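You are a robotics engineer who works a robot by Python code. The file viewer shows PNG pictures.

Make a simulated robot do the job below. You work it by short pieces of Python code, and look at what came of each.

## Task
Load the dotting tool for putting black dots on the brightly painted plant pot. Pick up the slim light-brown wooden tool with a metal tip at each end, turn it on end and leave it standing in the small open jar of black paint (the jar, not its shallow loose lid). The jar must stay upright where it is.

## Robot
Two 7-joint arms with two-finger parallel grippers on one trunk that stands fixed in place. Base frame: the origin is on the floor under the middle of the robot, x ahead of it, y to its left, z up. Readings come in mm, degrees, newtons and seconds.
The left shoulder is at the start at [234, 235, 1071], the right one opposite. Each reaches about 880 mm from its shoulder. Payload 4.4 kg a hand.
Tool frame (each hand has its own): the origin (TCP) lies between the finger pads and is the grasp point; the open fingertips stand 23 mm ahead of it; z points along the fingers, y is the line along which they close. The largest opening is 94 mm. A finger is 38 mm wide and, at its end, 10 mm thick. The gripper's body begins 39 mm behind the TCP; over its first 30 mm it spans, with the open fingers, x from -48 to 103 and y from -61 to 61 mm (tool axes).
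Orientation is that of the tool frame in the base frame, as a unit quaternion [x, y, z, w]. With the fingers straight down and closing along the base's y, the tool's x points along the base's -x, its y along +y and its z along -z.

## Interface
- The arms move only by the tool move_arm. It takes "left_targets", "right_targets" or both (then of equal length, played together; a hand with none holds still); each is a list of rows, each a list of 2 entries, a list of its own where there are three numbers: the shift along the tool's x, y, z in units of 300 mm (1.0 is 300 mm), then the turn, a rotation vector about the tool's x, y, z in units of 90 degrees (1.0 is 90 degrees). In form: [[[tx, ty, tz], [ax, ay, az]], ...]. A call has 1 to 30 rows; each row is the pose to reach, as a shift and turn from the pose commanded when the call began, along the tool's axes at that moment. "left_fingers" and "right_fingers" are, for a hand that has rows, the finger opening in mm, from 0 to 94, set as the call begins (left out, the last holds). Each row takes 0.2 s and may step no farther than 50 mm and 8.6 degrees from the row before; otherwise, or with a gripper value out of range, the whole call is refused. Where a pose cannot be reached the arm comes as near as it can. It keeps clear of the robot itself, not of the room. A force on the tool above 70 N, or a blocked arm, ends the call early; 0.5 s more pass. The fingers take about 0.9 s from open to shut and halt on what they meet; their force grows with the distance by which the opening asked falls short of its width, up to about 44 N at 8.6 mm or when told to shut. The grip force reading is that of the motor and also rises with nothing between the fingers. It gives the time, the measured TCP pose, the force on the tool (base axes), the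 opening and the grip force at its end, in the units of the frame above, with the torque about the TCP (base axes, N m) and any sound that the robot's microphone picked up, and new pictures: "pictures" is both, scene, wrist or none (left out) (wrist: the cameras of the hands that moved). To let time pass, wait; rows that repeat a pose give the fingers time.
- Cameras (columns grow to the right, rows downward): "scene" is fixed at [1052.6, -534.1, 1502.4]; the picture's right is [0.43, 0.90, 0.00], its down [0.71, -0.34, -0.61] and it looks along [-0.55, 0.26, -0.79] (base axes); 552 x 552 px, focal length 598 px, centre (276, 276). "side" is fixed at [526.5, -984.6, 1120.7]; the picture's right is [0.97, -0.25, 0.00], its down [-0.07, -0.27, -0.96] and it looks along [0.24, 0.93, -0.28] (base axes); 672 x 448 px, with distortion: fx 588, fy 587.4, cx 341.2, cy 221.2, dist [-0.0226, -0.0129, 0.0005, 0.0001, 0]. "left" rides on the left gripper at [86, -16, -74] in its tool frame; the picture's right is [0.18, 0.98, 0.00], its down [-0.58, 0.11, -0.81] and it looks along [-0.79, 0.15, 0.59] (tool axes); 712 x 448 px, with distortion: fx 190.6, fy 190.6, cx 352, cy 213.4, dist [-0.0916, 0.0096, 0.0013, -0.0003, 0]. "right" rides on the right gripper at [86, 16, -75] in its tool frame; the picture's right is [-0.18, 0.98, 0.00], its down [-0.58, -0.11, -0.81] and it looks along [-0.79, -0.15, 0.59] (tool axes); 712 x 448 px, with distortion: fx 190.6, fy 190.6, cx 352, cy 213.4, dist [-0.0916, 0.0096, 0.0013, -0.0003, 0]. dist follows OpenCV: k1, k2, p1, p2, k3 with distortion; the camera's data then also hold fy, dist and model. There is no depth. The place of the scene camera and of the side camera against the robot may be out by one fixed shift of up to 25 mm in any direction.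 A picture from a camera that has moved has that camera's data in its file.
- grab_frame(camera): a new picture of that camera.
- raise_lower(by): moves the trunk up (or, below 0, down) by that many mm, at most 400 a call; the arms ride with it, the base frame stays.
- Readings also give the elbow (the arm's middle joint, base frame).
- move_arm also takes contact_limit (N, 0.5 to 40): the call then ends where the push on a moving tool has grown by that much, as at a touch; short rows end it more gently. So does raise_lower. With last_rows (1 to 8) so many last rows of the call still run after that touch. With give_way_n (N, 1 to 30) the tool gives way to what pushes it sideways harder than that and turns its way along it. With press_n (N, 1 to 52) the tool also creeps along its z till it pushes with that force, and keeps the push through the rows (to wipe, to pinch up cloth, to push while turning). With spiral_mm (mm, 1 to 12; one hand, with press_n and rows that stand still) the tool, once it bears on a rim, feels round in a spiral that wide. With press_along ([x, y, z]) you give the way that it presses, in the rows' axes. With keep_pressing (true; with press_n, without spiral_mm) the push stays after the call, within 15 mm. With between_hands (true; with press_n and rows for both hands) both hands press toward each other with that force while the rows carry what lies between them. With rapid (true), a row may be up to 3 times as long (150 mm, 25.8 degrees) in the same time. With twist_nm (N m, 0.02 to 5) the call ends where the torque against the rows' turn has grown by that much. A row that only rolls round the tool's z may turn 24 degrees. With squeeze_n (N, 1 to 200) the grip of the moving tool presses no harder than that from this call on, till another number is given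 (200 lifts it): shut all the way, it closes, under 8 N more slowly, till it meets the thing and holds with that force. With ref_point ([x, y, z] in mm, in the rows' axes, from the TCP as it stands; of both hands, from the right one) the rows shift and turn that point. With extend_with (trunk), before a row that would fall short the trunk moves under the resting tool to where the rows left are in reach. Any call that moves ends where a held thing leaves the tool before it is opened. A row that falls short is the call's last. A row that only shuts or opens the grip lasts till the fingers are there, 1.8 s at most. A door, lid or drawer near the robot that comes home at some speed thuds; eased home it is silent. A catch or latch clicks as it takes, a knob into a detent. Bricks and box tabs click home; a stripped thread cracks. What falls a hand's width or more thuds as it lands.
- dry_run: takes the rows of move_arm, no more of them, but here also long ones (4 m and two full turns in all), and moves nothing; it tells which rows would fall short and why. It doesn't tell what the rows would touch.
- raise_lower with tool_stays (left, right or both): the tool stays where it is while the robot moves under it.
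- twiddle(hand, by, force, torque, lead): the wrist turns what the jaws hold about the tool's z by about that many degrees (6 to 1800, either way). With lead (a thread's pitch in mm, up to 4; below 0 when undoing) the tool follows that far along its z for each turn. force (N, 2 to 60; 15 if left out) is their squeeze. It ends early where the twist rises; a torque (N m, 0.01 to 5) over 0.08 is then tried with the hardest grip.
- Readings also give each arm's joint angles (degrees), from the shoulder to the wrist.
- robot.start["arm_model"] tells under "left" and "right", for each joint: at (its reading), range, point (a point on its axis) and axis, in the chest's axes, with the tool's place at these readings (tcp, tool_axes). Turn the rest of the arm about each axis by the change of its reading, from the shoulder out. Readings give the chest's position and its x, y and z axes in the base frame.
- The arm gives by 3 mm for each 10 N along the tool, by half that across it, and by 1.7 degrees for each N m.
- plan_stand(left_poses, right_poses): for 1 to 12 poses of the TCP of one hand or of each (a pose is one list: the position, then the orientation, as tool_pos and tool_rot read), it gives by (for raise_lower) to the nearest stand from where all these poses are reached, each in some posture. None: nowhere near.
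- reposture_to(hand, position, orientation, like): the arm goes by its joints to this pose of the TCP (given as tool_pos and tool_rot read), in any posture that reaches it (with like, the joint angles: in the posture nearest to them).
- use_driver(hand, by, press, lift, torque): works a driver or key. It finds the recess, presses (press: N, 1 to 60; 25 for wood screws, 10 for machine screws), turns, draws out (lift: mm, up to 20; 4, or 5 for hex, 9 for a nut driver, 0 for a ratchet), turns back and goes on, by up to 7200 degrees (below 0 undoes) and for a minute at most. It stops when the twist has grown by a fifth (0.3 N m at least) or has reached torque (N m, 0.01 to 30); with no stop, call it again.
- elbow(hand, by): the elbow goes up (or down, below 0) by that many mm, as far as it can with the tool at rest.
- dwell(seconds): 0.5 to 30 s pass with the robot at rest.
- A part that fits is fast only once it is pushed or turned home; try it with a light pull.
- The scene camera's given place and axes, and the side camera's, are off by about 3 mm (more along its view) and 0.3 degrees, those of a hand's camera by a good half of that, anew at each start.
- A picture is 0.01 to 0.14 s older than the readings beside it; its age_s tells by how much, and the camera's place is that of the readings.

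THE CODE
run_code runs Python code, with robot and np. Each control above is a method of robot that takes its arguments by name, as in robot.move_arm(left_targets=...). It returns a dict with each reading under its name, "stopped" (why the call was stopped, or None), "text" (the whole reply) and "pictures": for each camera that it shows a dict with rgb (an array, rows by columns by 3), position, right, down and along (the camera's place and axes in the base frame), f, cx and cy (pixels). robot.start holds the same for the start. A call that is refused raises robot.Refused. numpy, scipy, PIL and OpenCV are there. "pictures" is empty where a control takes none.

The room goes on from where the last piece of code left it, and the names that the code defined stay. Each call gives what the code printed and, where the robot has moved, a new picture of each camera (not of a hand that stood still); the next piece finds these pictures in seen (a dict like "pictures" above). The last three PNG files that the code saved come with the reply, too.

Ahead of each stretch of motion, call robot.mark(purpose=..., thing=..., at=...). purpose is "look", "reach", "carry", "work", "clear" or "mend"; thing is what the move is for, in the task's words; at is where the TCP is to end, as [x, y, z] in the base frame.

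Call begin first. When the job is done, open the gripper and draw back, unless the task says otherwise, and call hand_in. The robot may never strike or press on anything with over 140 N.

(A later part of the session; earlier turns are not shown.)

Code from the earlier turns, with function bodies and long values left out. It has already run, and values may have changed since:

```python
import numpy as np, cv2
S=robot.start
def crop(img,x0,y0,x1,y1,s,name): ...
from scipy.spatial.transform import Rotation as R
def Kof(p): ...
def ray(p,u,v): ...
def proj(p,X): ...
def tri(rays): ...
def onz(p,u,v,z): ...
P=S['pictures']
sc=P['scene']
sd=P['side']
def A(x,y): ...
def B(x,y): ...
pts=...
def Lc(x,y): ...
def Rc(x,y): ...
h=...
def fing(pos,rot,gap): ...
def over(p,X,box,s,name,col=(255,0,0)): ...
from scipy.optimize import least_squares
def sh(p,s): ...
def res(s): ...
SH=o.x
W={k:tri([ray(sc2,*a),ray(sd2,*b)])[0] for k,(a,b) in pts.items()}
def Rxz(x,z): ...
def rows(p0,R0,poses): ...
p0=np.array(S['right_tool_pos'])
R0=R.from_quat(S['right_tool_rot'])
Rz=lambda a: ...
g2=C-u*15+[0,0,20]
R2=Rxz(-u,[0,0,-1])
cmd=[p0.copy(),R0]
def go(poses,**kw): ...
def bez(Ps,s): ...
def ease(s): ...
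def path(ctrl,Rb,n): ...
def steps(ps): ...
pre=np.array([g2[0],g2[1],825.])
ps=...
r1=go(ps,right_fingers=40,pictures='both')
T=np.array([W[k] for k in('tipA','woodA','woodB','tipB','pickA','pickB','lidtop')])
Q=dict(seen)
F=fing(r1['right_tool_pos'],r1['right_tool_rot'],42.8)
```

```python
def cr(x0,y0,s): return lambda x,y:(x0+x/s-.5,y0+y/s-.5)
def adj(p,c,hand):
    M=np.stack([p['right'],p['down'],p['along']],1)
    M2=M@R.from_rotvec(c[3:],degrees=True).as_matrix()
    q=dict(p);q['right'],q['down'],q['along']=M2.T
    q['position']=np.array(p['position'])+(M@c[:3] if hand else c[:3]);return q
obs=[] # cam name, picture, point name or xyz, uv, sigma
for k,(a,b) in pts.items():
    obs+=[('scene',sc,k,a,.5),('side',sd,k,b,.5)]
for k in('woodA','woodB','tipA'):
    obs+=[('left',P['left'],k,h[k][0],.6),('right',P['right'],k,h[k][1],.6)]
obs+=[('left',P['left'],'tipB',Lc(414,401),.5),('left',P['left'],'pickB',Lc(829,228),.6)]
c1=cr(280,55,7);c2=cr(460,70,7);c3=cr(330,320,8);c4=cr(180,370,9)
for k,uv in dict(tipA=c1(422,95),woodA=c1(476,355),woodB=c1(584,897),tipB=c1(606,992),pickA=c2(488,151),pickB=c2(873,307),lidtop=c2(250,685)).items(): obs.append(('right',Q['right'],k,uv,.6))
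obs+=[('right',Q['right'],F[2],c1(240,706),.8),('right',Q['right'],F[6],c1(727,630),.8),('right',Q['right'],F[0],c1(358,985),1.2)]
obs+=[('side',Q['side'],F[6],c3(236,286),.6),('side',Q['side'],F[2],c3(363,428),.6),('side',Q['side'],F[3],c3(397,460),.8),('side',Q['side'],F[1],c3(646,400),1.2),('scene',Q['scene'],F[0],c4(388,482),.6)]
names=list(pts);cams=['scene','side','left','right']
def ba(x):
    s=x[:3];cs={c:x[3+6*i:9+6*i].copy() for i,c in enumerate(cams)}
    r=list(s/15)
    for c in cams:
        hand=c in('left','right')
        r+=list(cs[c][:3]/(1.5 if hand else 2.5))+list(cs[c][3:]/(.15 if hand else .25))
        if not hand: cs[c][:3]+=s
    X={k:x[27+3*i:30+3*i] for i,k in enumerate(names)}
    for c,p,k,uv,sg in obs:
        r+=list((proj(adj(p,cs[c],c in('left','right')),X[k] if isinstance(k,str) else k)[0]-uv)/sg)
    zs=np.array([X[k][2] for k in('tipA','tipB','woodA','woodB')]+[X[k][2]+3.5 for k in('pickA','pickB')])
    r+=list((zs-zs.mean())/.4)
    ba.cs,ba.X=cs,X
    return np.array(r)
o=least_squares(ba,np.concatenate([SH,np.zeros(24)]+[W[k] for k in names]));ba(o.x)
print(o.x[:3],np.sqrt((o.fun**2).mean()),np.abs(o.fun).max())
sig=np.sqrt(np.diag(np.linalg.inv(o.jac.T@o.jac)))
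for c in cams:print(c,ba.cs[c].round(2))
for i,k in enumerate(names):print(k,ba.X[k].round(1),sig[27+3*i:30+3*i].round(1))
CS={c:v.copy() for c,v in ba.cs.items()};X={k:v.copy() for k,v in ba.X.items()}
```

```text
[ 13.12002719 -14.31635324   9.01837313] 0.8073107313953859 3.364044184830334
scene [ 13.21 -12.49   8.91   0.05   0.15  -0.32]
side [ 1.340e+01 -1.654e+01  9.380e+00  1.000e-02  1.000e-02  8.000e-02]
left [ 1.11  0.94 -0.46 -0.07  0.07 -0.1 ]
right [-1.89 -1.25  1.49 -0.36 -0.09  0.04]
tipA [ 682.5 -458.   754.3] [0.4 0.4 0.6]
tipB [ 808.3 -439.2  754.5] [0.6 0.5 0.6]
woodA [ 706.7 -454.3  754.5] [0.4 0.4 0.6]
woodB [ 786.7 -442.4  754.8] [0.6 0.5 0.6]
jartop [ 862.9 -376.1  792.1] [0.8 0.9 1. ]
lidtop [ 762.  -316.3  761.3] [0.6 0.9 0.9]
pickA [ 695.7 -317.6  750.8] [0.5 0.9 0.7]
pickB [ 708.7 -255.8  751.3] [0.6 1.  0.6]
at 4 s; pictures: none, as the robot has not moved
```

```python
u=X['tipB']-X['tipA'];u[2]=0;u/=np.linalg.norm(u);C=(X['woodA']+X['woodB'])/2
R2=Rxz(-u,[0,0,-1]);g=C-u*14;g[2]=773.6
robot.mark(purpose='reach',thing='slim wooden dotting tool',at=[float(x) for x in g])
r=go(path([g+[0,0,25],g+[0,0,6]],R2,4),right_fingers=24)
r=go([(g+[0,0,3],R2),(g,R2)],contact_limit=4)
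if not r['stopped']:
    r=go([(g,R2)],right_fingers=0,squeeze_n=20)
```

```text
t: 5.0
left_tool_pos: [528.9, -26.7, 1070.0]
left_tool_rot: [-0.001, 1.0, -0.001, 0.0]
left_contact_force: [0.7, 0.2, -0.4]
left_wrist_torque: [-0.01, -0.02, 0.02]
left_finger_gap: 93.6
left_gripper_force: 0.1
left_joint angles: [124.7, 39.8, -50.8, 118.1, -75.1, 110.9, -70.8]
left_elbow: [605.2, 286.8, 1102.2]
right_tool_pos: [732.9, -449.2, 778.7]
right_tool_rot: [-0.074, 0.997, -0.002, 0.0]
right_contact_force: [0.0, -0.3, 0.5]
right_wrist_torque: [0.03, 0.0, 0.0]
right_finger_gap: 23.8
right_gripper_force: 0.1
right_joint angles: [-51.5, 136.3, 55.6, 79.6, 113.5, -54.2, 9.2]
right_elbow: [450.6, -509.5, 1131.9]
right joints allow a turn about the tool's z of: [170.0, -180.0]
trunk travel left (down, up): [-77.0, 312.0]
chest position: [184.3, 0.2, 1065.9]
chest axes: [[0.8049, 0.0, -0.5934], [0.0, 1.0, 0.0], [0.5934, 0.0, 0.8049]]
t: 5.8
left_tool_pos: [529.0, -26.6, 1069.8]
left_tool_rot: [-0.001, 1.0, -0.001, 0.0]
left_contact_force: [0.4, 0.1, 0.0]
left_wrist_torque: [0.0, -0.02, 0.0]
left_finger_gap: 93.6
left_gripper_force: 0.1
left_joint angles: [124.7, 39.8, -50.8, 118.1, -75.1, 110.9, -70.8]
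left_elbow: [605.8, 286.8, 1103.2]
right_tool_pos: [732.0, -451.2, 774.9]
right_tool_rot: [-0.075, 0.997, -0.002, 0.001]
right_contact_force: [0.0, 0.6, 0.3]
right_wrist_torque: [0.02, 0.0, 0.0]
right_finger_gap: 23.9
right_gripper_force: 0.1
right_joint angles: [-52.1, 136.7, 55.5, 79.3, 113.6, -53.5, 9.0]
right_elbow: [449.0, -507.4, 1130.9]
right joints allow a turn about the tool's z of: [170.0, -180.0]
trunk travel left (down, up): [-77.0, 312.0]
chest position: [184.3, 0.2, 1065.9]
chest axes: [[0.8048, 0.0, -0.5935], [0.0, 1.0, 0.0], [0.5935, 0.0, 0.8048]]
t: 7.1
left_tool_pos: [528.9, -26.7, 1069.9]
left_tool_rot: [-0.001, 1.0, -0.001, 0.0]
left_contact_force: [0.7, 0.6, -0.7]
left_mean force: [-0.07, 0.08, -0.1]
left_wrist_torque: [-0.02, 0.0, -0.07]
left_finger_gap: 93.6
left_gripper_force: 0.1
left_joint angles: [124.7, 39.8, -50.8, 118.1, -75.1, 110.9, -70.8]
left_elbow: [605.8, 286.8, 1103.2]
right_tool_pos: [731.9, -451.4, 774.9]
right_tool_rot: [-0.075, 0.997, -0.002, 0.001]
right_contact_force: [0.1, -0.5, 0.2]
right_mean force: [-0.08, -0.14, 0.12]
right_wrist_torque: [0.0, 0.03, 0.0]
right_finger_gap: 7.1
right_gripper_force: 25.2
right_joint angles: [-52.1, 136.7, 55.5, 79.3, 113.6, -53.5, 8.9]
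right_elbow: [449.0, -507.4, 1130.9]
right joints allow a turn about the tool's z of: [170.0, -180.0]
trunk travel left (down, up): [-77.0, 312.0]
chest position: [184.3, 0.2, 1065.9]
chest axes: [[0.8049, 0.0, -0.5934], [0.0, 1.0, 0.0], [0.5934, 0.0, 0.8049]]
at 7 s; pictures: scene, right, side
```

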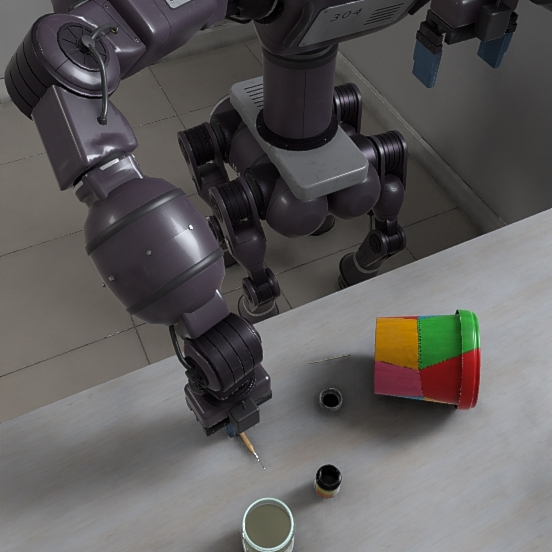

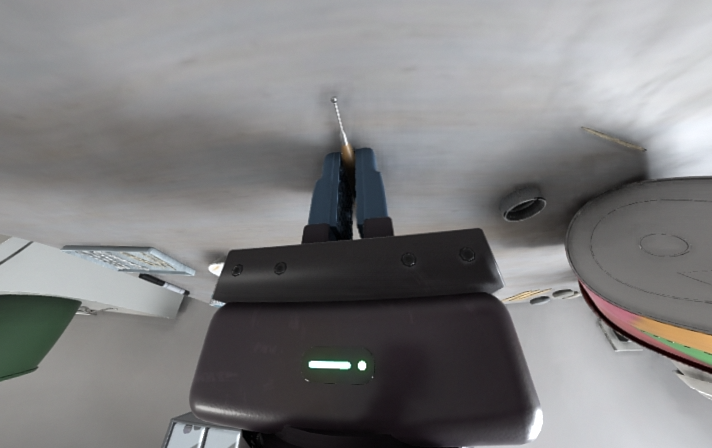

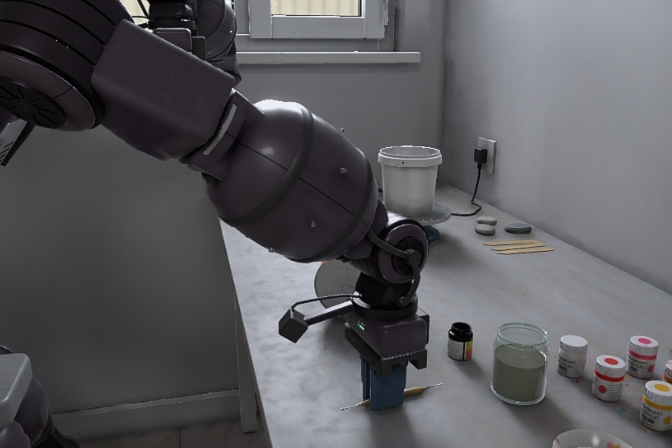

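```python
def cam(n,Q=None):
    Q=Q or seen
    return adj(Q[n],CS[n],n in('left','right'))
T=np.array([X[k] for k in('tipA','woodA','woodB','tipB','jartop')])
F=fing(r['right_tool_pos'],r['right_tool_rot'],10)
over(cam('side'),np.vstack([T,F]),(330,320,480,420),8,'b.png')
over(cam('scene'),np.vstack([T,F]),(210,400,350,510),8,'a.png')
over(cam('right'),np.vstack([T,F]),(300,85,400,205),8,'c.png')
G0=dict(seen);rg=r
```

```text
at 7 s; pictures: b.png, a.png, c.png
```

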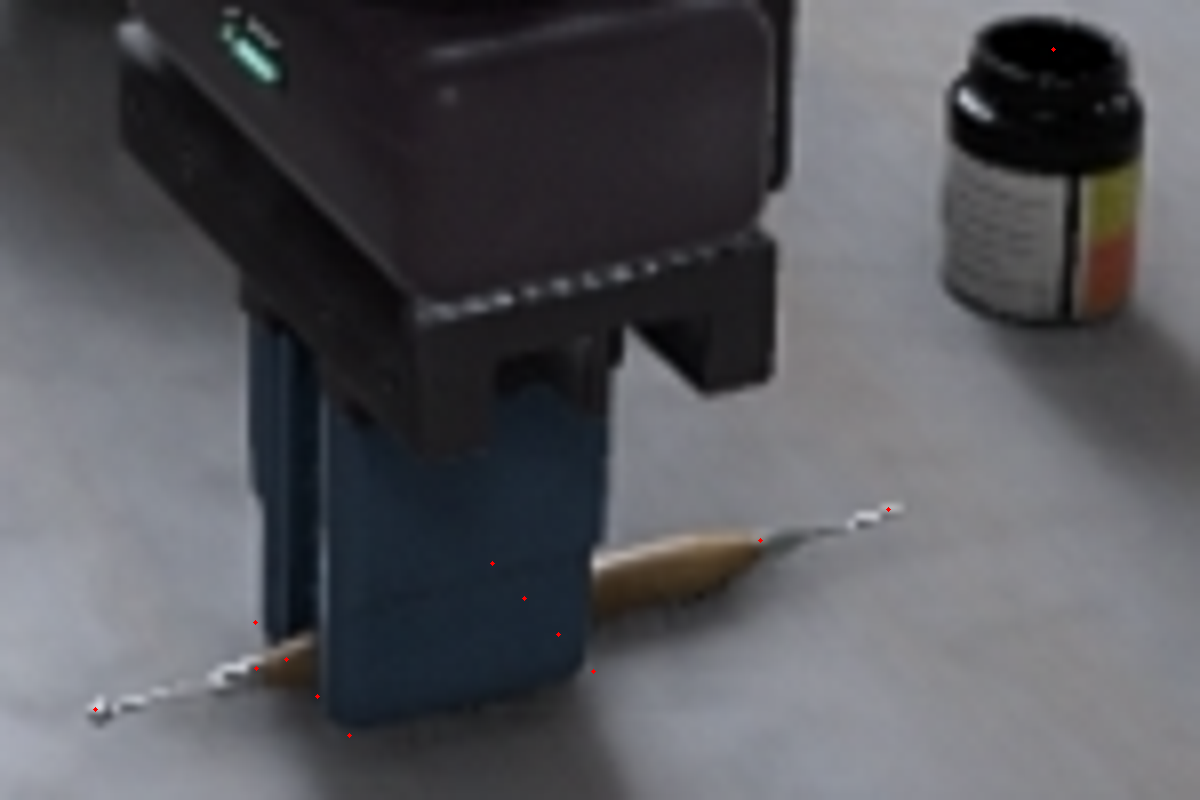

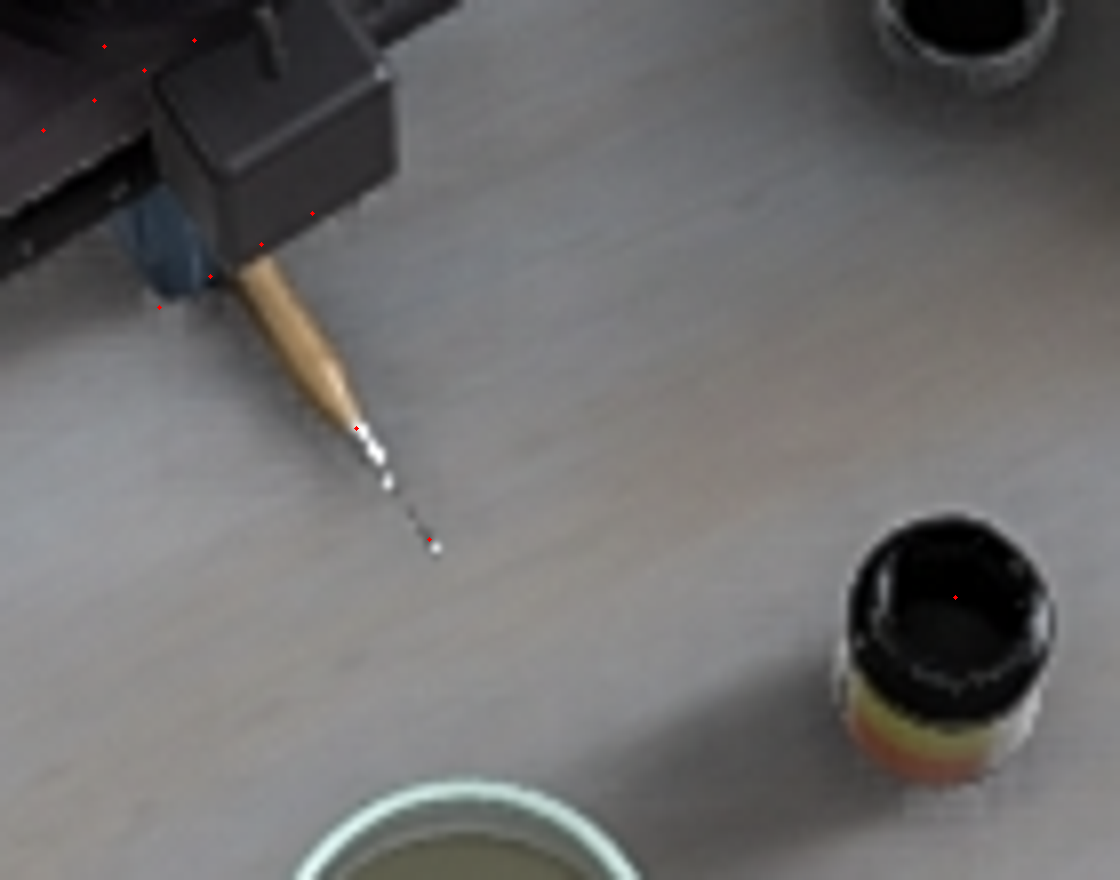

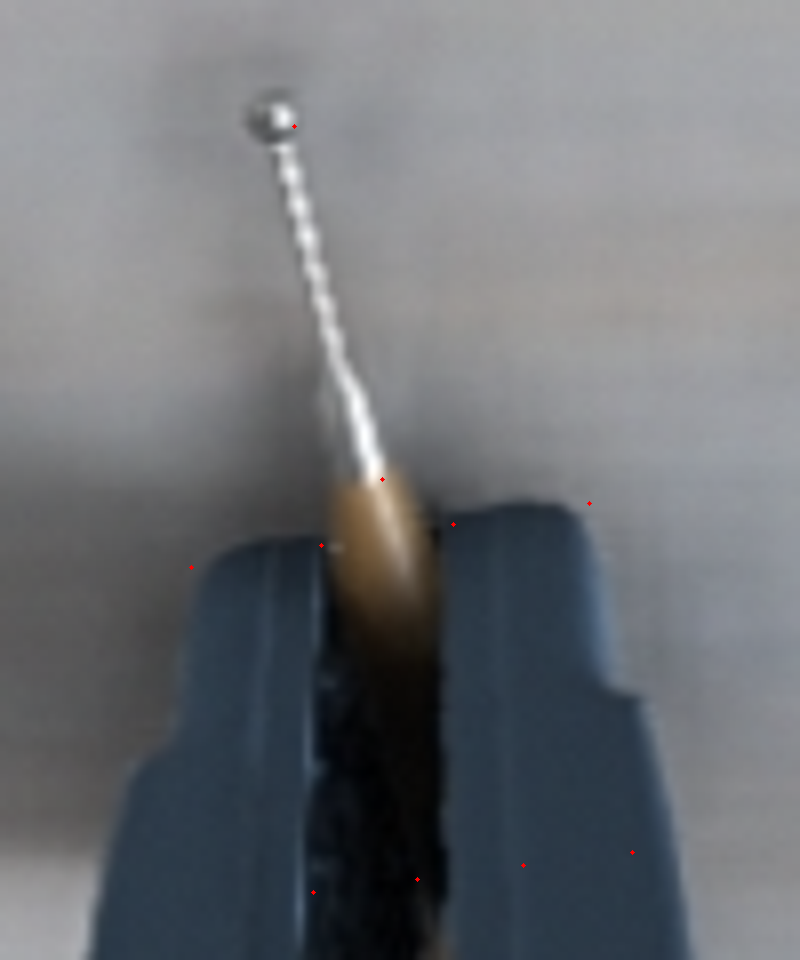

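```python
AM=S['arm_model']['right'];CP=np.array(rg['chest position']);CA=np.array(rg['chest axes']).T
def fk(q):
    Rm=np.eye(3);t=np.zeros(3);ptsj=[]
    for i in range(7):
        p=np.array(AM['point'][i]);a=np.array(AM['axis'][i]);a=a/np.linalg.norm(a)
        ptsj.append(CP+CA@(Rm@p+t))
        Ri=R.from_rotvec(a*np.radians(q[i]-AM['at'][i])).as_matrix()
        t=t+Rm@(p-Ri@p);Rm=Rm@Ri
    return CP+CA@(Rm@np.array(AM['tcp'])+t),R.from_matrix(CA@Rm@np.array(AM['tool_axes']).T),np.array(ptsj)
q0=np.array(rg['right_joint angles']);a,b,c=fk(q0);print(a,b.as_quat(),c[3])
lo,hi=np.array(AM['range']).T
def ik(p,Rt,q):
    def f(x):
        a,b,_=fk(x);return np.concatenate([a-p,(b*Rt.inv()).as_rotvec(degrees=True)*3,(x-q)*.03])
    return least_squares(f,np.clip(q,lo+.01,hi-.01),bounds=(lo,hi)).x
Rg=R.from_quat(rg['right_tool_rot']);pg=np.array(rg['right_tool_pos'])
tipw,e=tri([ray(cam('scene'),*cr(210,400,8)(436,548)),ray(cam('side'),*cr(330,320,8)(898,508))]);tipT=Rg.inv().apply(tipw-pg);print(tipw,e,tipT)
J=X['jartop']
t=np.radians(15);Rend=Rxz([0,0,1],[np.cos(t),0,-np.sin(t)]);ax=Rend.apply([1,0,0])
hover=J+[2,0,0]+ax*20-Rend.apply(tipT);print(hover)
rv=(Rend*cmd[1].inv()).as_rotvec();n=np.linalg.norm(rv)
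def trap(s,a=.15):
    s=min(max(s,0),1);v=1/(1-a)
    return v*s*s/(2*a) if s<a else (1-v*(1-s)**2/(2*a) if s>1-a else v*(s-a/2))
def carry(v,N=30):
    ctrl=[cmd[0],cmd[0]+[0,0,150],[760,-430,925],hover+[-25,-12,45],hover]
    return [(bez(ctrl,trap(i/N,.08)),R.from_rotvec(v*trap((i-3)/(N-3)))*cmd[1]) for i in range(1,N+1)]
for v in(rv,rv/n*(n-2*np.pi)):
    ps=carry(v);print(np.degrees(v),steps(ps),robot.dry_run(right_targets=rows(*cmd,ps))['text']);q=q0.copy()
    for i,(p,Rt) in enumerate(ps):
        q=ik(p,Rt,q)
        if i%3==2:print(i,p.round(),q.round(),'tip',(p+Rt.apply(tipT)).round(),'cam',(p+Rt.apply([95,16,-75])).round(),'el',fk(q)[2][3].round(),'wr',fk(q)[2][5].round())
```

```text
[ 732.31365173 -450.02158808  771.81758651] [-0.07575758  0.99712485 -0.00130785  0.00105854] [ 450.64077987 -507.6393065  1128.7022257 ]
[ 809.96510653 -438.85883781  754.21121181] [0.0, 0.0] [-79.02759958   0.80702355  20.81957689]
[ 870.46954456 -375.27963089  893.18721666]
[-105.37375859   -7.81558455  137.32575583] (np.float64(18.20502048289051), np.float64(7.549964331249513)) every row is in reach
2 [ 734. -450.  809.] [-48. 134.  56.  81. 113. -58.  10.] tip [ 812. -437.  788.] cam [ 637. -448.  884.] el [ 439. -515. 1143.] wr [ 734. -450.  971.]
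5 [ 738. -447.  854.] [-42. 133.  56.  84. 107. -64.   8.] tip [ 815. -427.  832.] cam [ 642. -449.  929.] el [ 433. -516. 1161.] wr [ 736. -432. 1015.]
8 [ 748. -441.  885.] [-36. 135.  53.  88.  94. -69.   1.] tip [ 816. -405.  858.] cam [ 652. -455.  960.] el [ 436. -506. 1178.] wr [ 734. -392. 1039.]
11 [ 762. -432.  905.] [-32. 137.  51.  92.  80. -70.  -6.] tip [ 817. -385.  869.] cam [ 671. -458.  983.] el [ 442. -495. 1190.] wr [ 725. -357. 1043.]
14 [ 780. -422.  916.] [-30. 139.  47.  96.  66. -68. -14.] tip [ 820. -369.  869.] cam [ 697. -456. 1000.] el [ 449. -484. 1197.] wr [ 714. -331. 1034.]
17 [ 801. -411.  922.] [-29. 141.  44.  98.  50. -64. -21.] tip [ 826. -361.  862.] cam [ 728. -448. 1012.] el [ 456. -474. 1201.] wr [ 705. -320. 1015.]
20 [ 823. -399.  921.] [-29. 142.  40.  99.  34. -58. -27.] tip [ 835. -359.  851.] cam [ 760. -435. 1019.] el [ 462. -468. 1200.] wr [ 699. -323.  992.]
23 [ 844. -388.  915.] [-31. 144.  37.  97.  15. -50. -31.] tip [ 847. -363.  837.] cam [ 790. -418. 1020.] el [ 467. -465. 1194.] wr [ 699. -340.  969.]
26 [ 863. -379.  904.] [-34. 144.  36.  93.  -6. -41. -32.] tip [ 862. -373.  822.] cam [ 813. -399. 1013.] el [ 472. -465. 1182.] wr [ 707. -365.  947.]
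29 [ 870. -375.  893.] [-37. 144.  36.  90. -16. -38. -31.] tip [ 870. -376.  811.] cam [ 823. -391. 1004.] el [ 477. -464. 1172.] wr [ 714. -375.  935.]
[ 113.55730265    8.42255901 -147.99075809] (np.float64(18.20502048289051), np.float64(8.13631017855445)) right hand would fall short: row 19, 20, 21, 22, 23, 24, 25, 26, 27, 28, 29, 30 (row 19: joint 1, 5 at its end (1 is at the shoulder); short by 8.0 mm and 8.0 degrees; another posture of the arm reaches the last pose; with extend_with the robot looks for a place from which the rows are in reach)
2 [ 734. -450.  809.] [-48. 134.  56.  81. 113. -58.  10.] tip [ 812. -437.  788.] cam [ 637. -448.  884.] el [ 439. -515. 1143.] wr [ 734. -450.  971.]
5 [ 738. -447.  854.] [-45. 132.  58.  80. 119. -63.  12.] tip [ 817. -442.  834.] cam [ 643. -440.  930.] el [ 426. -523. 1154.] wr [ 738. -462. 1015.]
8 [ 748. -441.  885.] [-46. 129.  62.  77. 133. -63.  21.] tip [ 825. -456.  862.] cam [ 658. -424.  966.] el [ 414. -533. 1153.] wr [ 739. -494. 1038.]
11 [ 762. -432.  905.] [-48. 127.  65.  76. 147. -58.  31.] tip [ 830. -465.  874.] cam [ 681. -408.  993.] el [ 404. -542. 1149.] wr [ 733. -517. 1040.]
14 [ 780. -422.  916.] [-51. 125.  67.  77. 160. -47.  41.] tip [ 834. -467.  874.] cam [ 709. -396. 1013.] el [ 395. -549. 1144.] wr [ 721. -524. 1028.]
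17 [ 801. -411.  922.] [-66. 124.  84.  81. 164. -32.  56.] tip [ 838. -458.  866.] cam [ 740. -388. 1025.] el [ 385. -559. 1125.] wr [ 709. -511. 1010.]
20 [ 823. -399.  921.] [-66. 124.  84.  87. 164. -12.  76.] tip [ 844. -440.  854.] cam [ 771. -385. 1031.] el [ 388. -557. 1123.] wr [ 702. -475.  999.]
23 [ 844. -388.  915.] [-52. 129.  62.  89. 120.  15. 147.] tip [ 853. -415.  838.] cam [ 797. -387. 1028.] el [ 415. -537. 1138.] wr [ 699. -442.  963.]
26 [ 863. -379.  904.] [-46. 136.  53.  91. 158.  31. 136.] tip [ 863. -388.  822.] cam [ 816. -390. 1016.] el [ 447. -506. 1147.] wr [ 707. -395.  945.]
29 [ 870. -375.  893.] [-35. 146.  34.  90. 164.  39. 152.] tip [ 870. -376.  811.] cam [ 823. -391. 1004.] el [ 480. -458. 1177.] wr [ 714. -375.  935.]
at 7 s; pictures: scene, side
```

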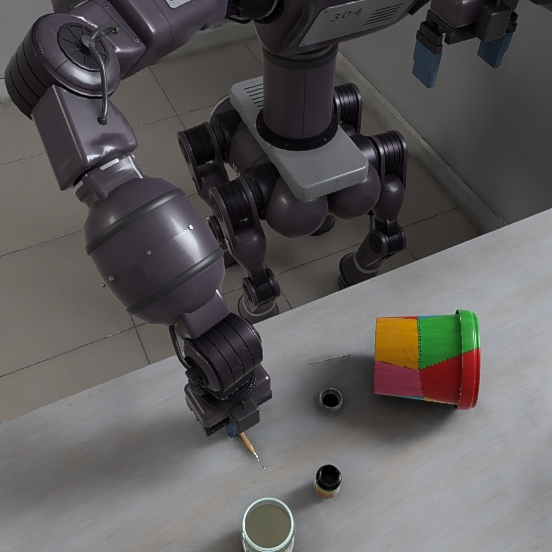

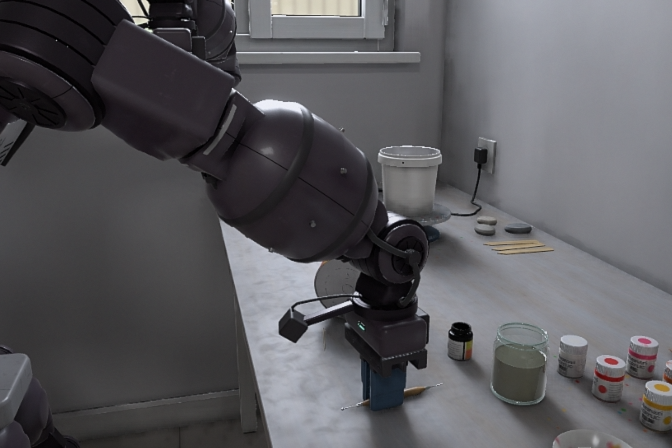

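```python
ps=carry(rv)
robot.mark(purpose='carry',thing='slim wooden dotting tool, to the small open jar of black paint',at=[float(x) for x in hover])
r=go(ps);rh=r
```

```text
t: 13.4
left_tool_pos: [528.9, -26.7, 1069.9]
left_tool_rot: [-0.001, 1.0, -0.001, 0.0]
left_contact_force: [-0.3, -0.8, -0.4]
left_wrist_torque: [-0.02, -0.02, -0.02]
left_finger_gap: 93.6
left_gripper_force: 0.1
left_joint angles: [124.9, 39.8, -50.7, 118.1, -74.9, 111.0, -70.7]
left_elbow: [605.4, 283.2, 1100.9]
right_tool_pos: [869.7, -376.3, 890.7]
right_tool_rot: [0.793, 0.0, 0.609, 0.0]
right_contact_force: [0.3, 0.4, 0.4]
right_wrist_torque: [0.02, -0.01, 0.05]
right_finger_gap: 7.1
right_gripper_force: 25.2
right_joint angles: [-41.2, 141.7, 43.8, 90.1, -14.8, -37.3, -36.4]
right_elbow: [468.5, -478.0, 1159.7]
right joints allow a turn about the tool's z of: [230.0, -140.0]
trunk travel left (down, up): [-77.0, 312.0]
chest position: [184.1, 0.2, 1067.0]
chest axes: [[0.8028, 0.0, -0.5963], [0.0, 1.0, 0.0], [0.5963, 0.0, 0.8028]]
at 13 s; pictures: scene, right, side
```

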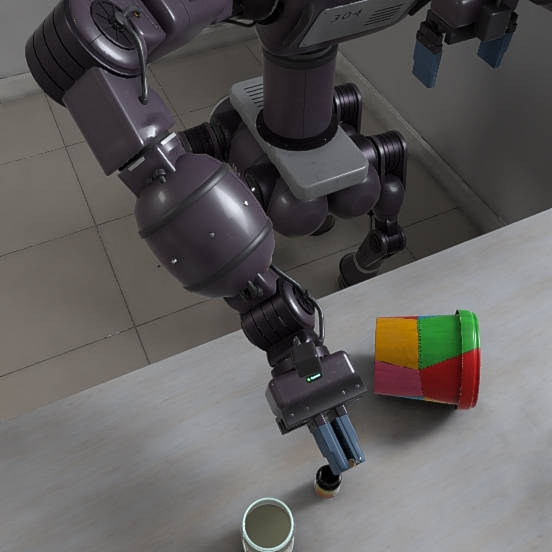

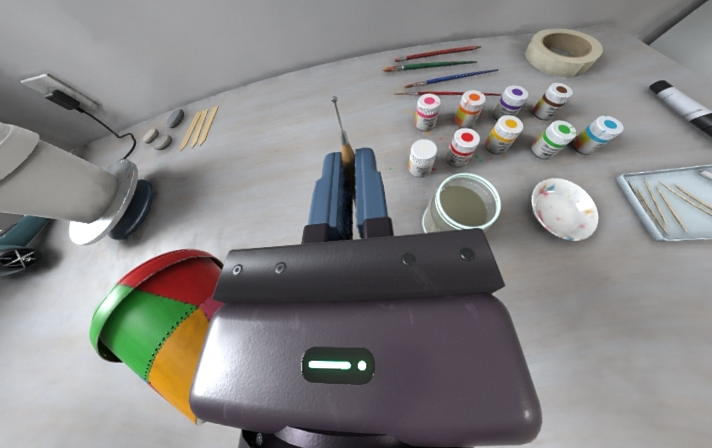

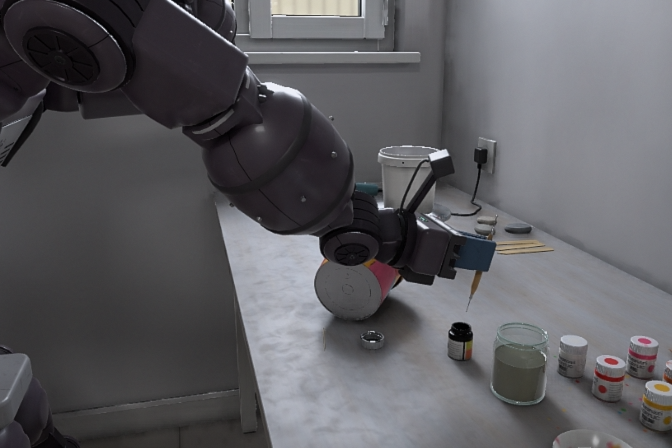

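```python
def avg(n,k=8):
    fr=[robot.grab_frame(camera=n) for _ in range(k)]
    fr=[f['pictures'][n] if 'pictures' in f else f for f in fr]
    q=dict(fr[0]);q['rgb']=np.mean([f['rgb'] for f in fr],0);return q
def gam(p,g=.6):
    q=dict(p);q['rgb']=(255*(p['rgb']/255.)**g).astype(np.uint8);return q
H={n:avg(n) for n in('scene','side')}
def toolpts(r):
    Rm=R.from_quat(r['right_tool_rot']);p=np.array(r['right_tool_pos'])
    return np.array([p+Rm.apply(tipT+[d,0,0]) for d in(0,23.5,104,129)])
def circ(c,rad,n=16): return np.array([c+rad*np.array([np.cos(a),np.sin(a),0]) for a in np.linspace(0,2*np.pi,n,endpoint=False)])
Jb=np.array([J[0],J[1],750.])
M=np.vstack([toolpts(rh),circ(J,12),circ(Jb,15.5),J])
print(toolpts(rh))
over(gam(cam('side',H)),M,(430,260,510,370),10,'b.png')
over(gam(cam('scene',H)),M,(300,435,375,505),13,'a.png')
over(gam(cam('scene',G0),.5),M[4:],(305,455,352,505),18,'c.png')
```

```text
[[ 869.42242125 -377.10702355  808.97644631]
 [ 875.4863065  -377.10702355  831.68061544]
 [ 896.25833895 -377.10702355  909.45447138]
 [ 902.70928071 -377.10702355  933.60784279]]
at 13 s; pictures: b.png, a.png, c.png
```

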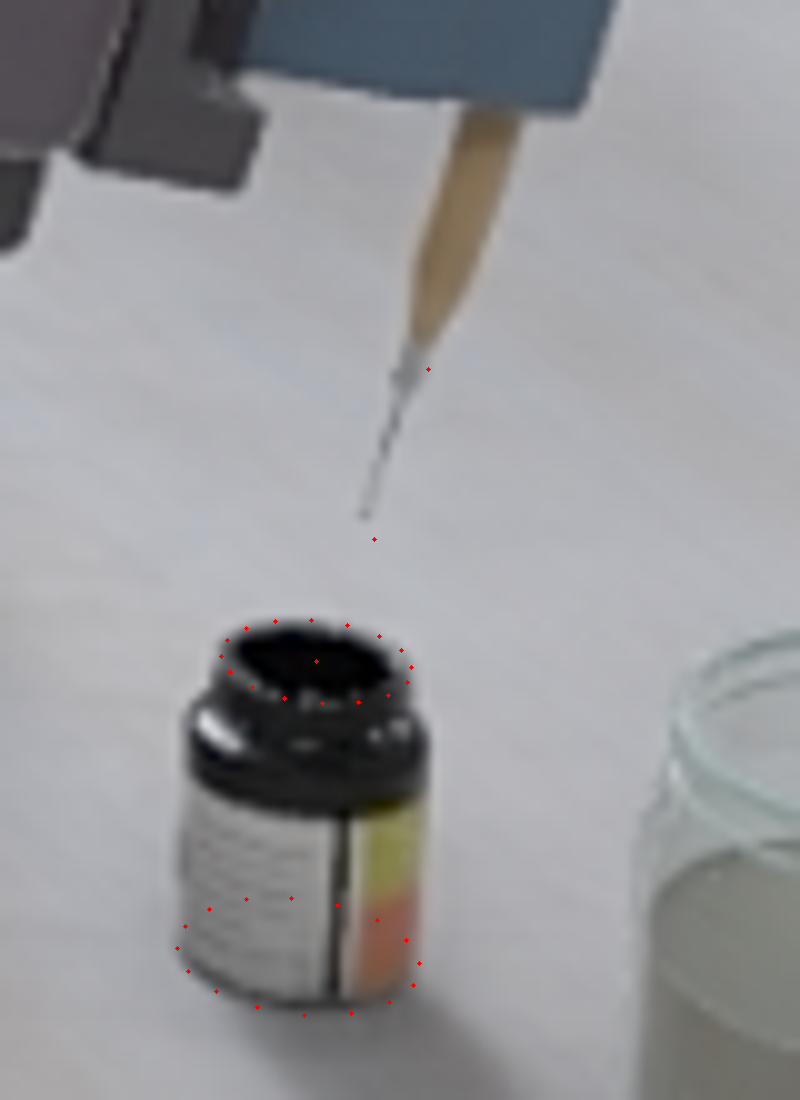

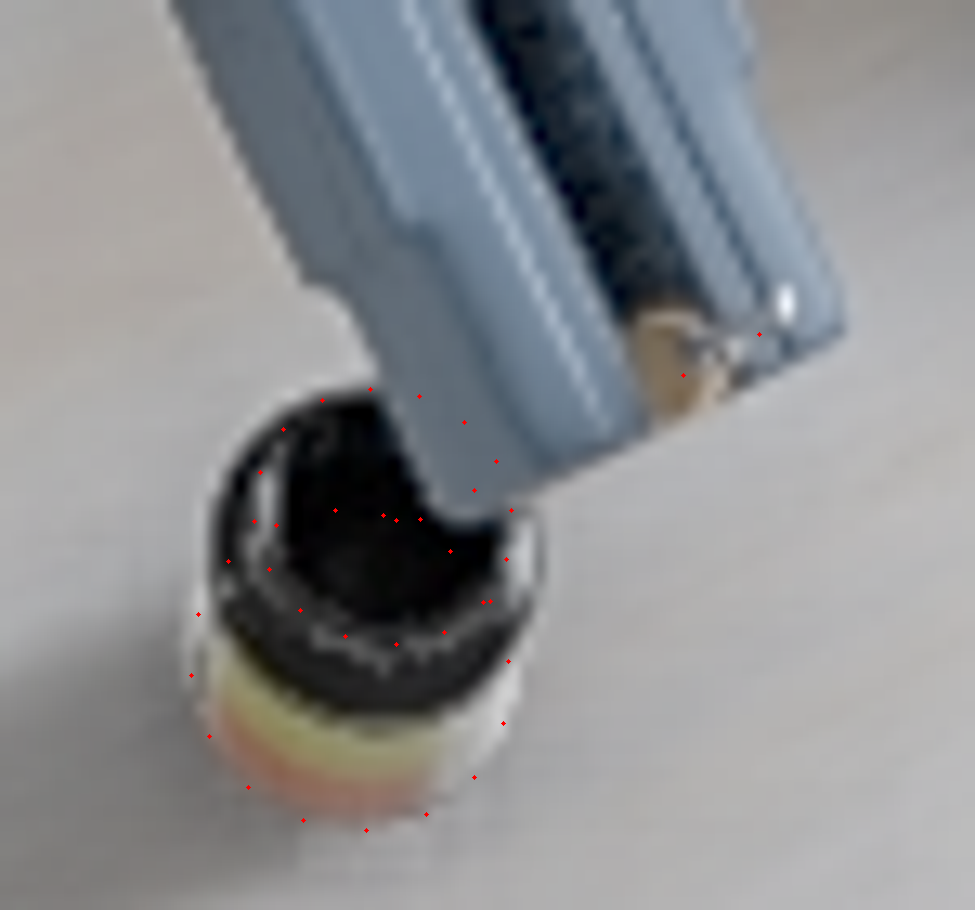

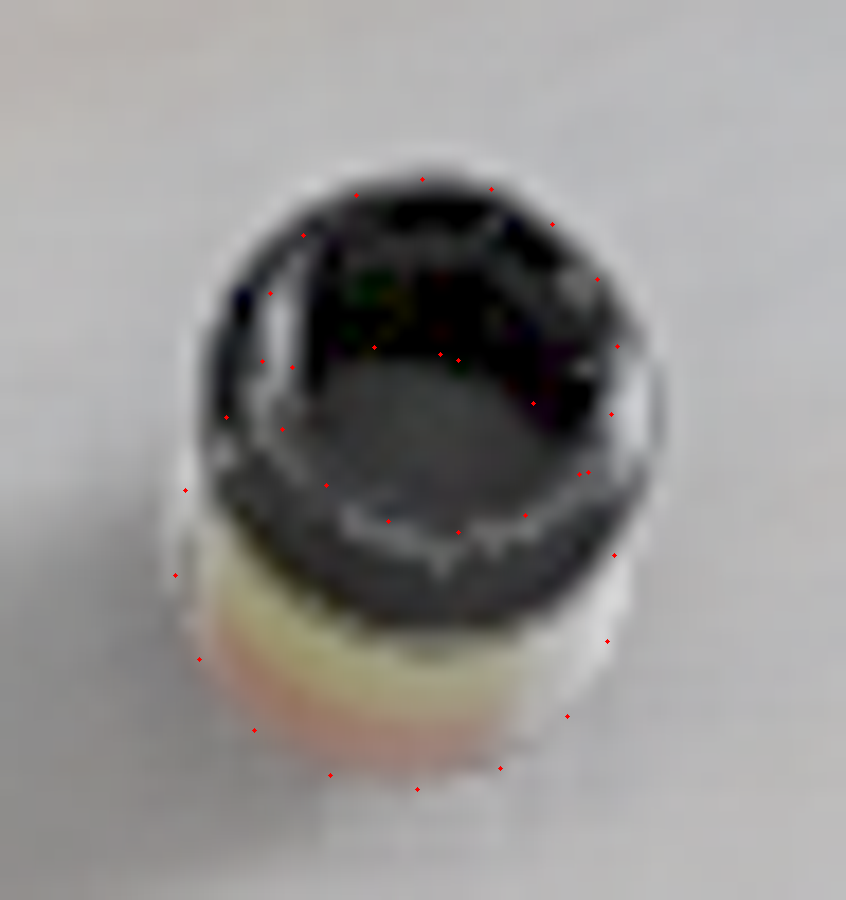

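```python
cs_,cd_=cam('scene',H),cam('side',H)
cb=cr(430,260,10);ca=cr(300,435,13);cc=cr(305,455,18)
J2,e=tri([ray(cs_,*cc(445,373)),ray(cd_,*cb(315,661))]);print('mouth',J2,e)
def f(x):
    tip=x[:3];a=np.array([np.tan(np.radians(x[3])),np.tan(np.radians(x[4])),1]);a/=np.linalg.norm(a)
    r=list(proj(cd_,tip)[0]-cb(364,514))+list(proj(cd_,tip+a*23.5)[0]-cb(418,343))+list(proj(cd_,tip+a*x[5])[0]-cb(488,125))
    r+=list(proj(cs_,tip+a*129)[0]-ca(780,305))+list(proj(cs_,tip+a*104)[0]-ca(700,350))
    return np.array(r+[(x[3]-15)/1.5,x[4]/1.])
o=least_squares(f,[869,-376,811,15,0,55]);print(o.x,o.fun.round(2))
tipn=o.x[:3]
over(gam(cd_),np.array([tipn+ax*d for d in(0,23.5,104,129)]),(440,195,520,325),8,'b.png')
crop(seen['right']['rgb'],300,85,400,205,8,'c.png')
```

```text
mouth [ 863.5310778  -375.8632252   791.66448156] [0.7, 0.7]
[ 8.68550708e+02 -3.75572307e+02  8.12007136e+02  1.51410213e+01
  5.12121740e-03  5.34062625e+01] [-0.02 -0.07  0.04  0.1   0.09  0.03 -0.1   0.08  0.12 -0.19  0.09  0.01]
at 13 s; pictures: b.png, c.png
```

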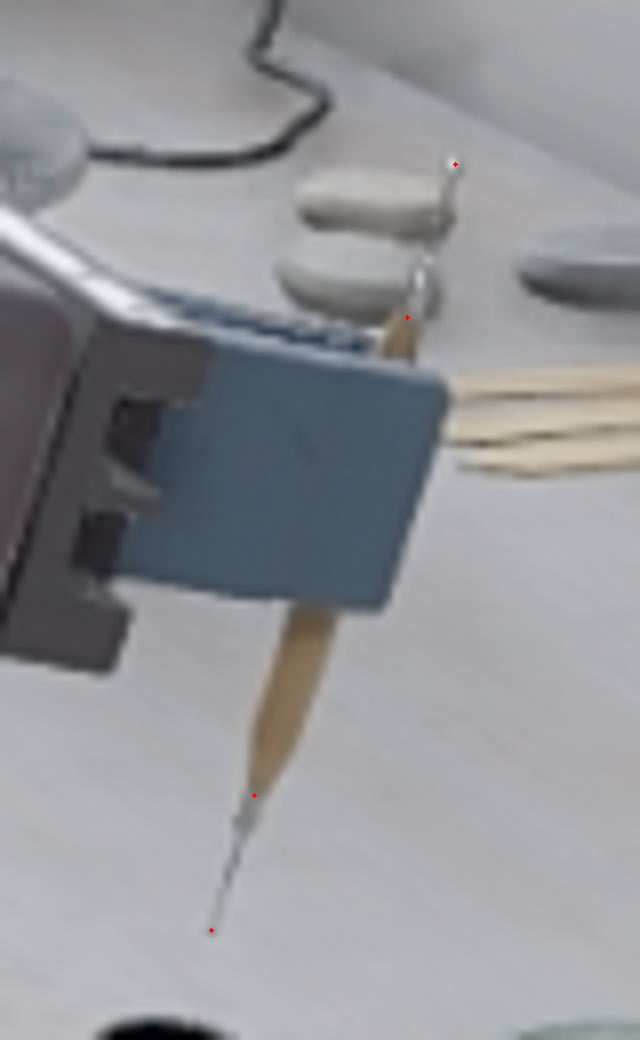

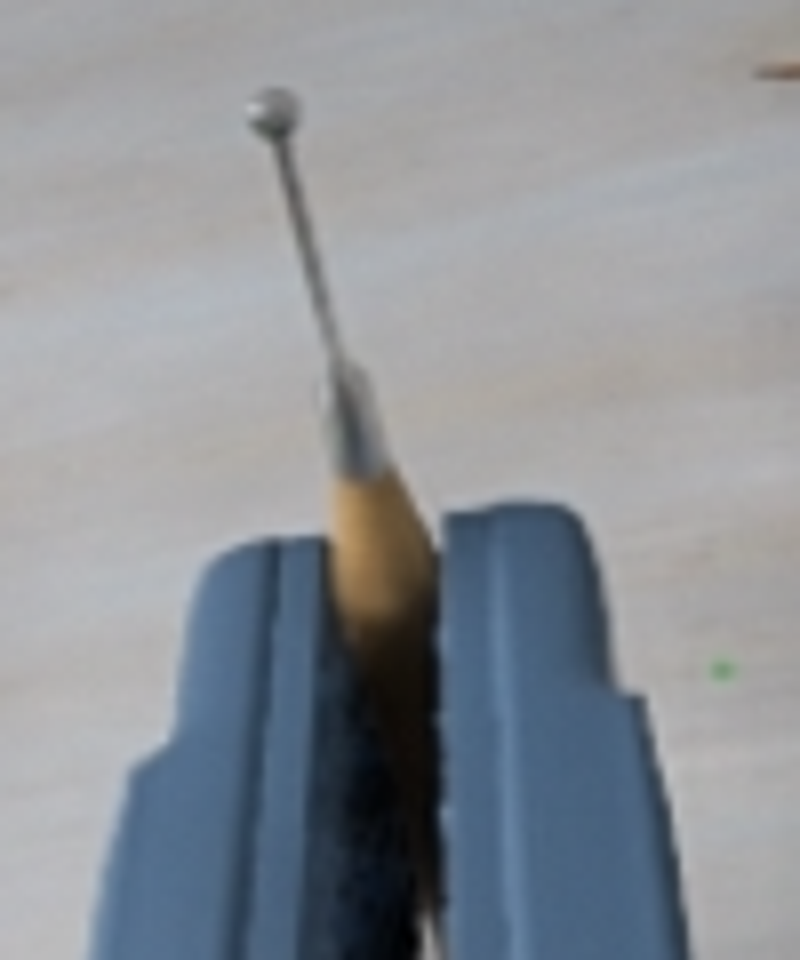

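```python
off=cmd[0]-tipn   # commanded TCP minus seen tip
t1=np.array([J2[0]-6.5,J2[1],762.])
ps=path([np.array([J2[0]+.5,J2[1],790])+off,t1+off],Rend,7)
print(robot.dry_run(right_targets=rows(*cmd,ps))['text'])
robot.mark(purpose='carry',thing='slim wooden dotting tool, into the small open jar of black paint',at=[float(x) for x in t1+off+[-1,0,-9]])
r=go(ps,contact_limit=3)
H={n:avg(n) for n in('scene','side')}
Tl=np.array([cmd[0]-off+ax*d for d in(0,23.5,53.4,104,129)])
M=np.vstack([Tl,circ(J,12),circ(Jb,15.5)])
over(gam(cam('side',H)),M,(430,240,510,370),9,'b.png')
over(gam(cam('scene',H)),M,(300,435,375,505),13,'a.png')
```

```text
every row is in reach
t: 16.1
left_tool_pos: [528.8, -26.7, 1070.0]
left_tool_rot: [-0.001, 1.0, -0.001, 0.0]
left_contact_force: [-0.4, -1.0, -0.7]
left_wrist_torque: [-0.04, -0.03, 0.0]
left_finger_gap: 93.6
left_gripper_force: 0.0
left_joint angles: [124.9, 39.7, -50.7, 118.1, -74.9, 111.0, -70.7]
left_elbow: [605.4, 283.2, 1100.9]
right_tool_pos: [857.8, -375.7, 843.6]
right_tool_rot: [0.793, 0.0, 0.609, 0.0]
right_contact_force: [0.5, 0.5, 0.2]
right_wrist_torque: [-0.03, 0.01, 0.0]
right_finger_gap: 7.1
right_gripper_force: 24.9
right_joint angles: [-47.7, 143.7, 44.6, 89.1, -20.0, -41.7, -31.1]
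right_elbow: [479.7, -475.5, 1133.3]
right joints allow a turn about the tool's z of: [220.0, -140.0]
trunk travel left (down, up): [-77.0, 312.0]
chest position: [184.0, 0.3, 1067.1]
chest axes: [[0.8029, 0.0, -0.5961], [0.0, 1.0, -0.0001], [0.5961, 0.0, 0.8029]]
at 16 s; pictures: scene, right, side, b.png, a.png
```

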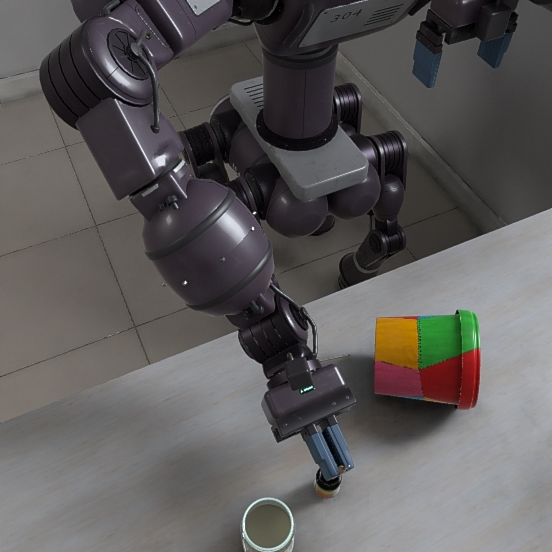

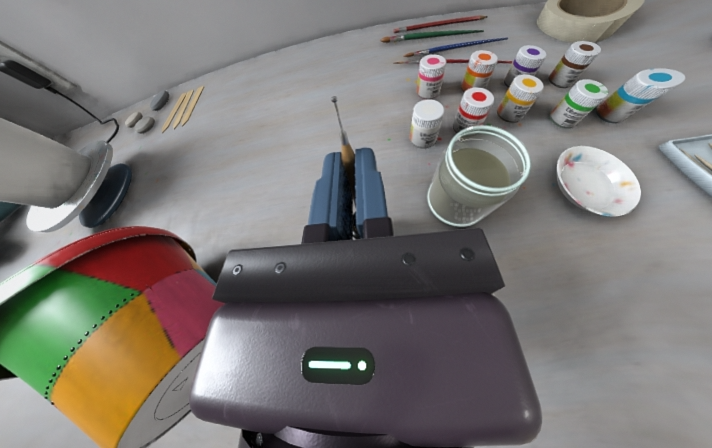

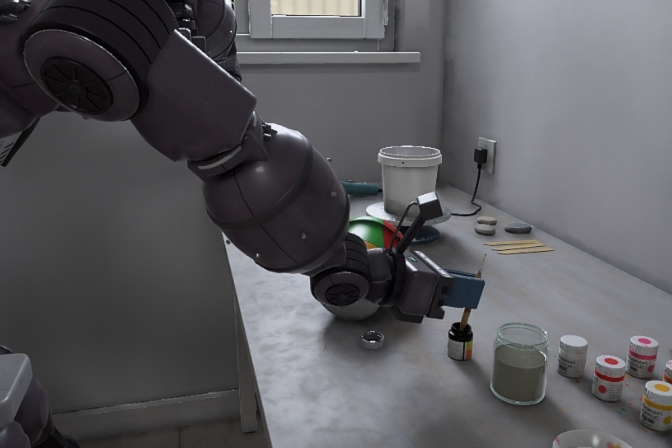

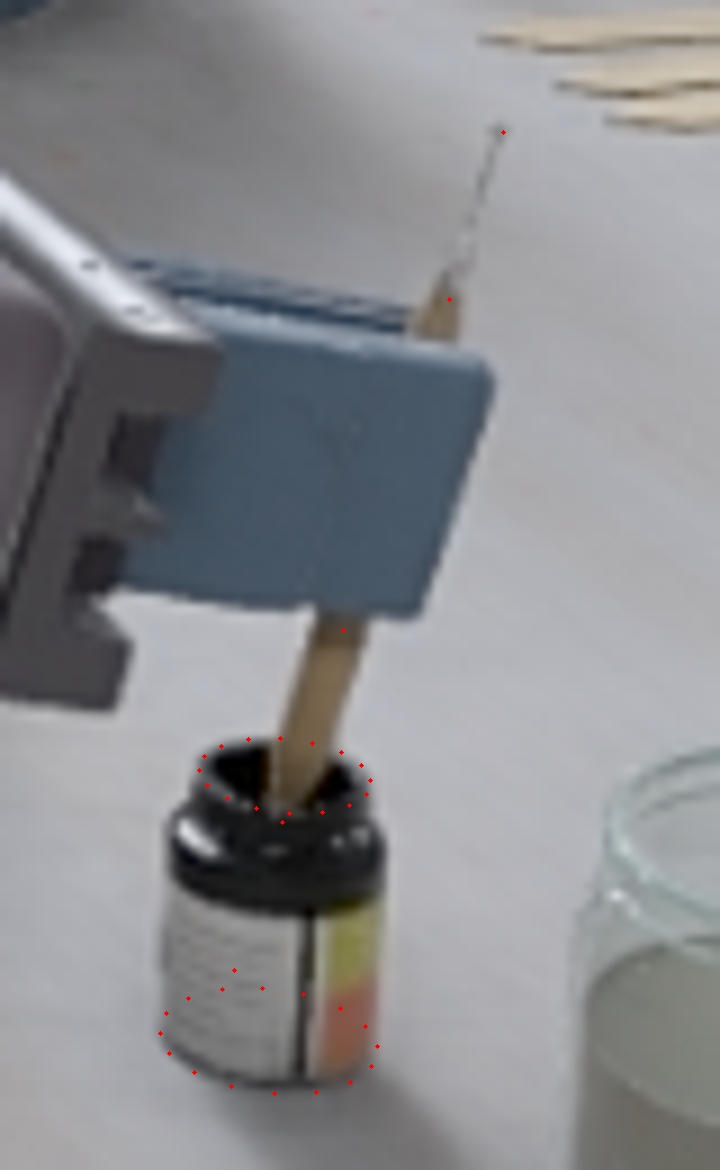

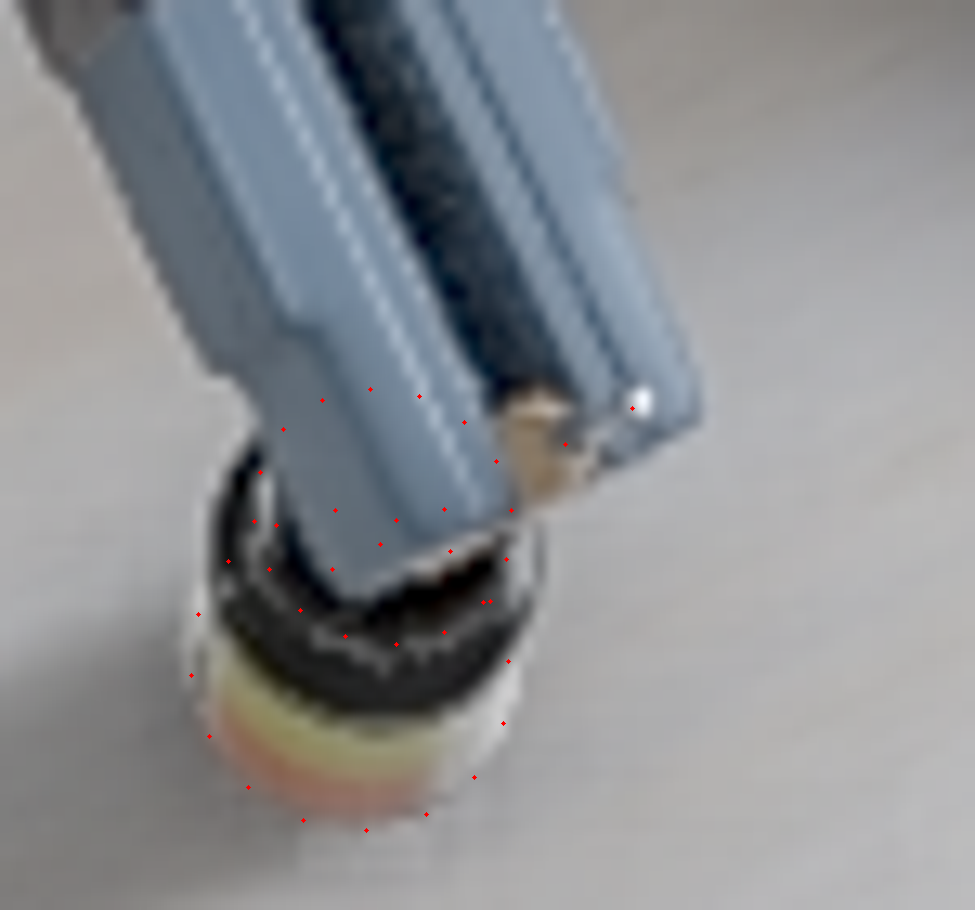

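```python
offT=Rend.inv().apply(off)
def pose(tip,deg):
    t=np.radians(deg);Rm=Rxz([0,0,1],[np.cos(t),0,-np.sin(t)]);return (np.array(tip)+Rm.apply(offT),Rm)
zs=[760,758,756.5,755.3,754.3,753.3,752.3,751.3,750.5]
ps=[pose([J2[0]-6.5-1.5*min(1,(i+1)/3),J2[1]-.3,z],15+2*min(1,(i+1)/3)) for i,z in enumerate(zs)]
r=go(ps,contact_limit=2)
H={n:avg(n) for n in('scene','side')}
ax2=cmd[1].apply([1,0,0])
Tl=np.array([cmd[0]-cmd[1].apply(offT)+ax2*d for d in(0,23.5,53.4,104,129)]);print(Tl[0])
M=np.vstack([Tl,circ(J,12),circ(Jb,15.5)])
over(gam(cam('side',H)),M,(430,240,510,370),9,'b.png')
over(gam(cam('scene',H)),M,(300,435,375,505),13,'a.png')
```

```text
t: 18.0
left_tool_pos: [528.9, -26.7, 1069.7]
left_tool_rot: [-0.001, 1.0, -0.001, 0.0]
left_contact_force: [0.7, 0.6, -0.2]
left_wrist_torque: [-0.01, 0.02, 0.01]
left_finger_gap: 93.6
left_gripper_force: 0.1
left_joint angles: [124.9, 39.8, -50.7, 118.1, -74.9, 111.0, -70.7]
left_elbow: [605.4, 282.9, 1098.7]
right_tool_pos: [858.8, -375.9, 834.1]
right_tool_rot: [0.804, 0.002, 0.595, 0.001]
right_contact_force: [0.2, -0.4, -0.6]
right_wrist_torque: [-0.01, -0.04, -0.03]
right_finger_gap: 7.1
right_gripper_force: 25.7
right_joint angles: [-47.8, 144.6, 43.9, 88.1, -18.7, -40.0, -31.4]
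right_elbow: [482.8, -470.4, 1132.5]
right joints allow a turn about the tool's z of: [220.0, -140.0]
trunk travel left (down, up): [-76.0, 313.0]
chest position: [184.1, 0.2, 1067.0]
chest axes: [[0.8028, 0.0, -0.5963], [0.0, 1.0, 0.0], [0.5963, 0.0, 0.8028]]
stopped in row 7 (right hand): the force on the tool changed by as much as was asked; the commanded pose now lies on the row's line, as far along as the tool got
[ 854.05940801 -376.52541539  753.03762457]
at 18 s; pictures: scene, right, side, b.png, a.png
```

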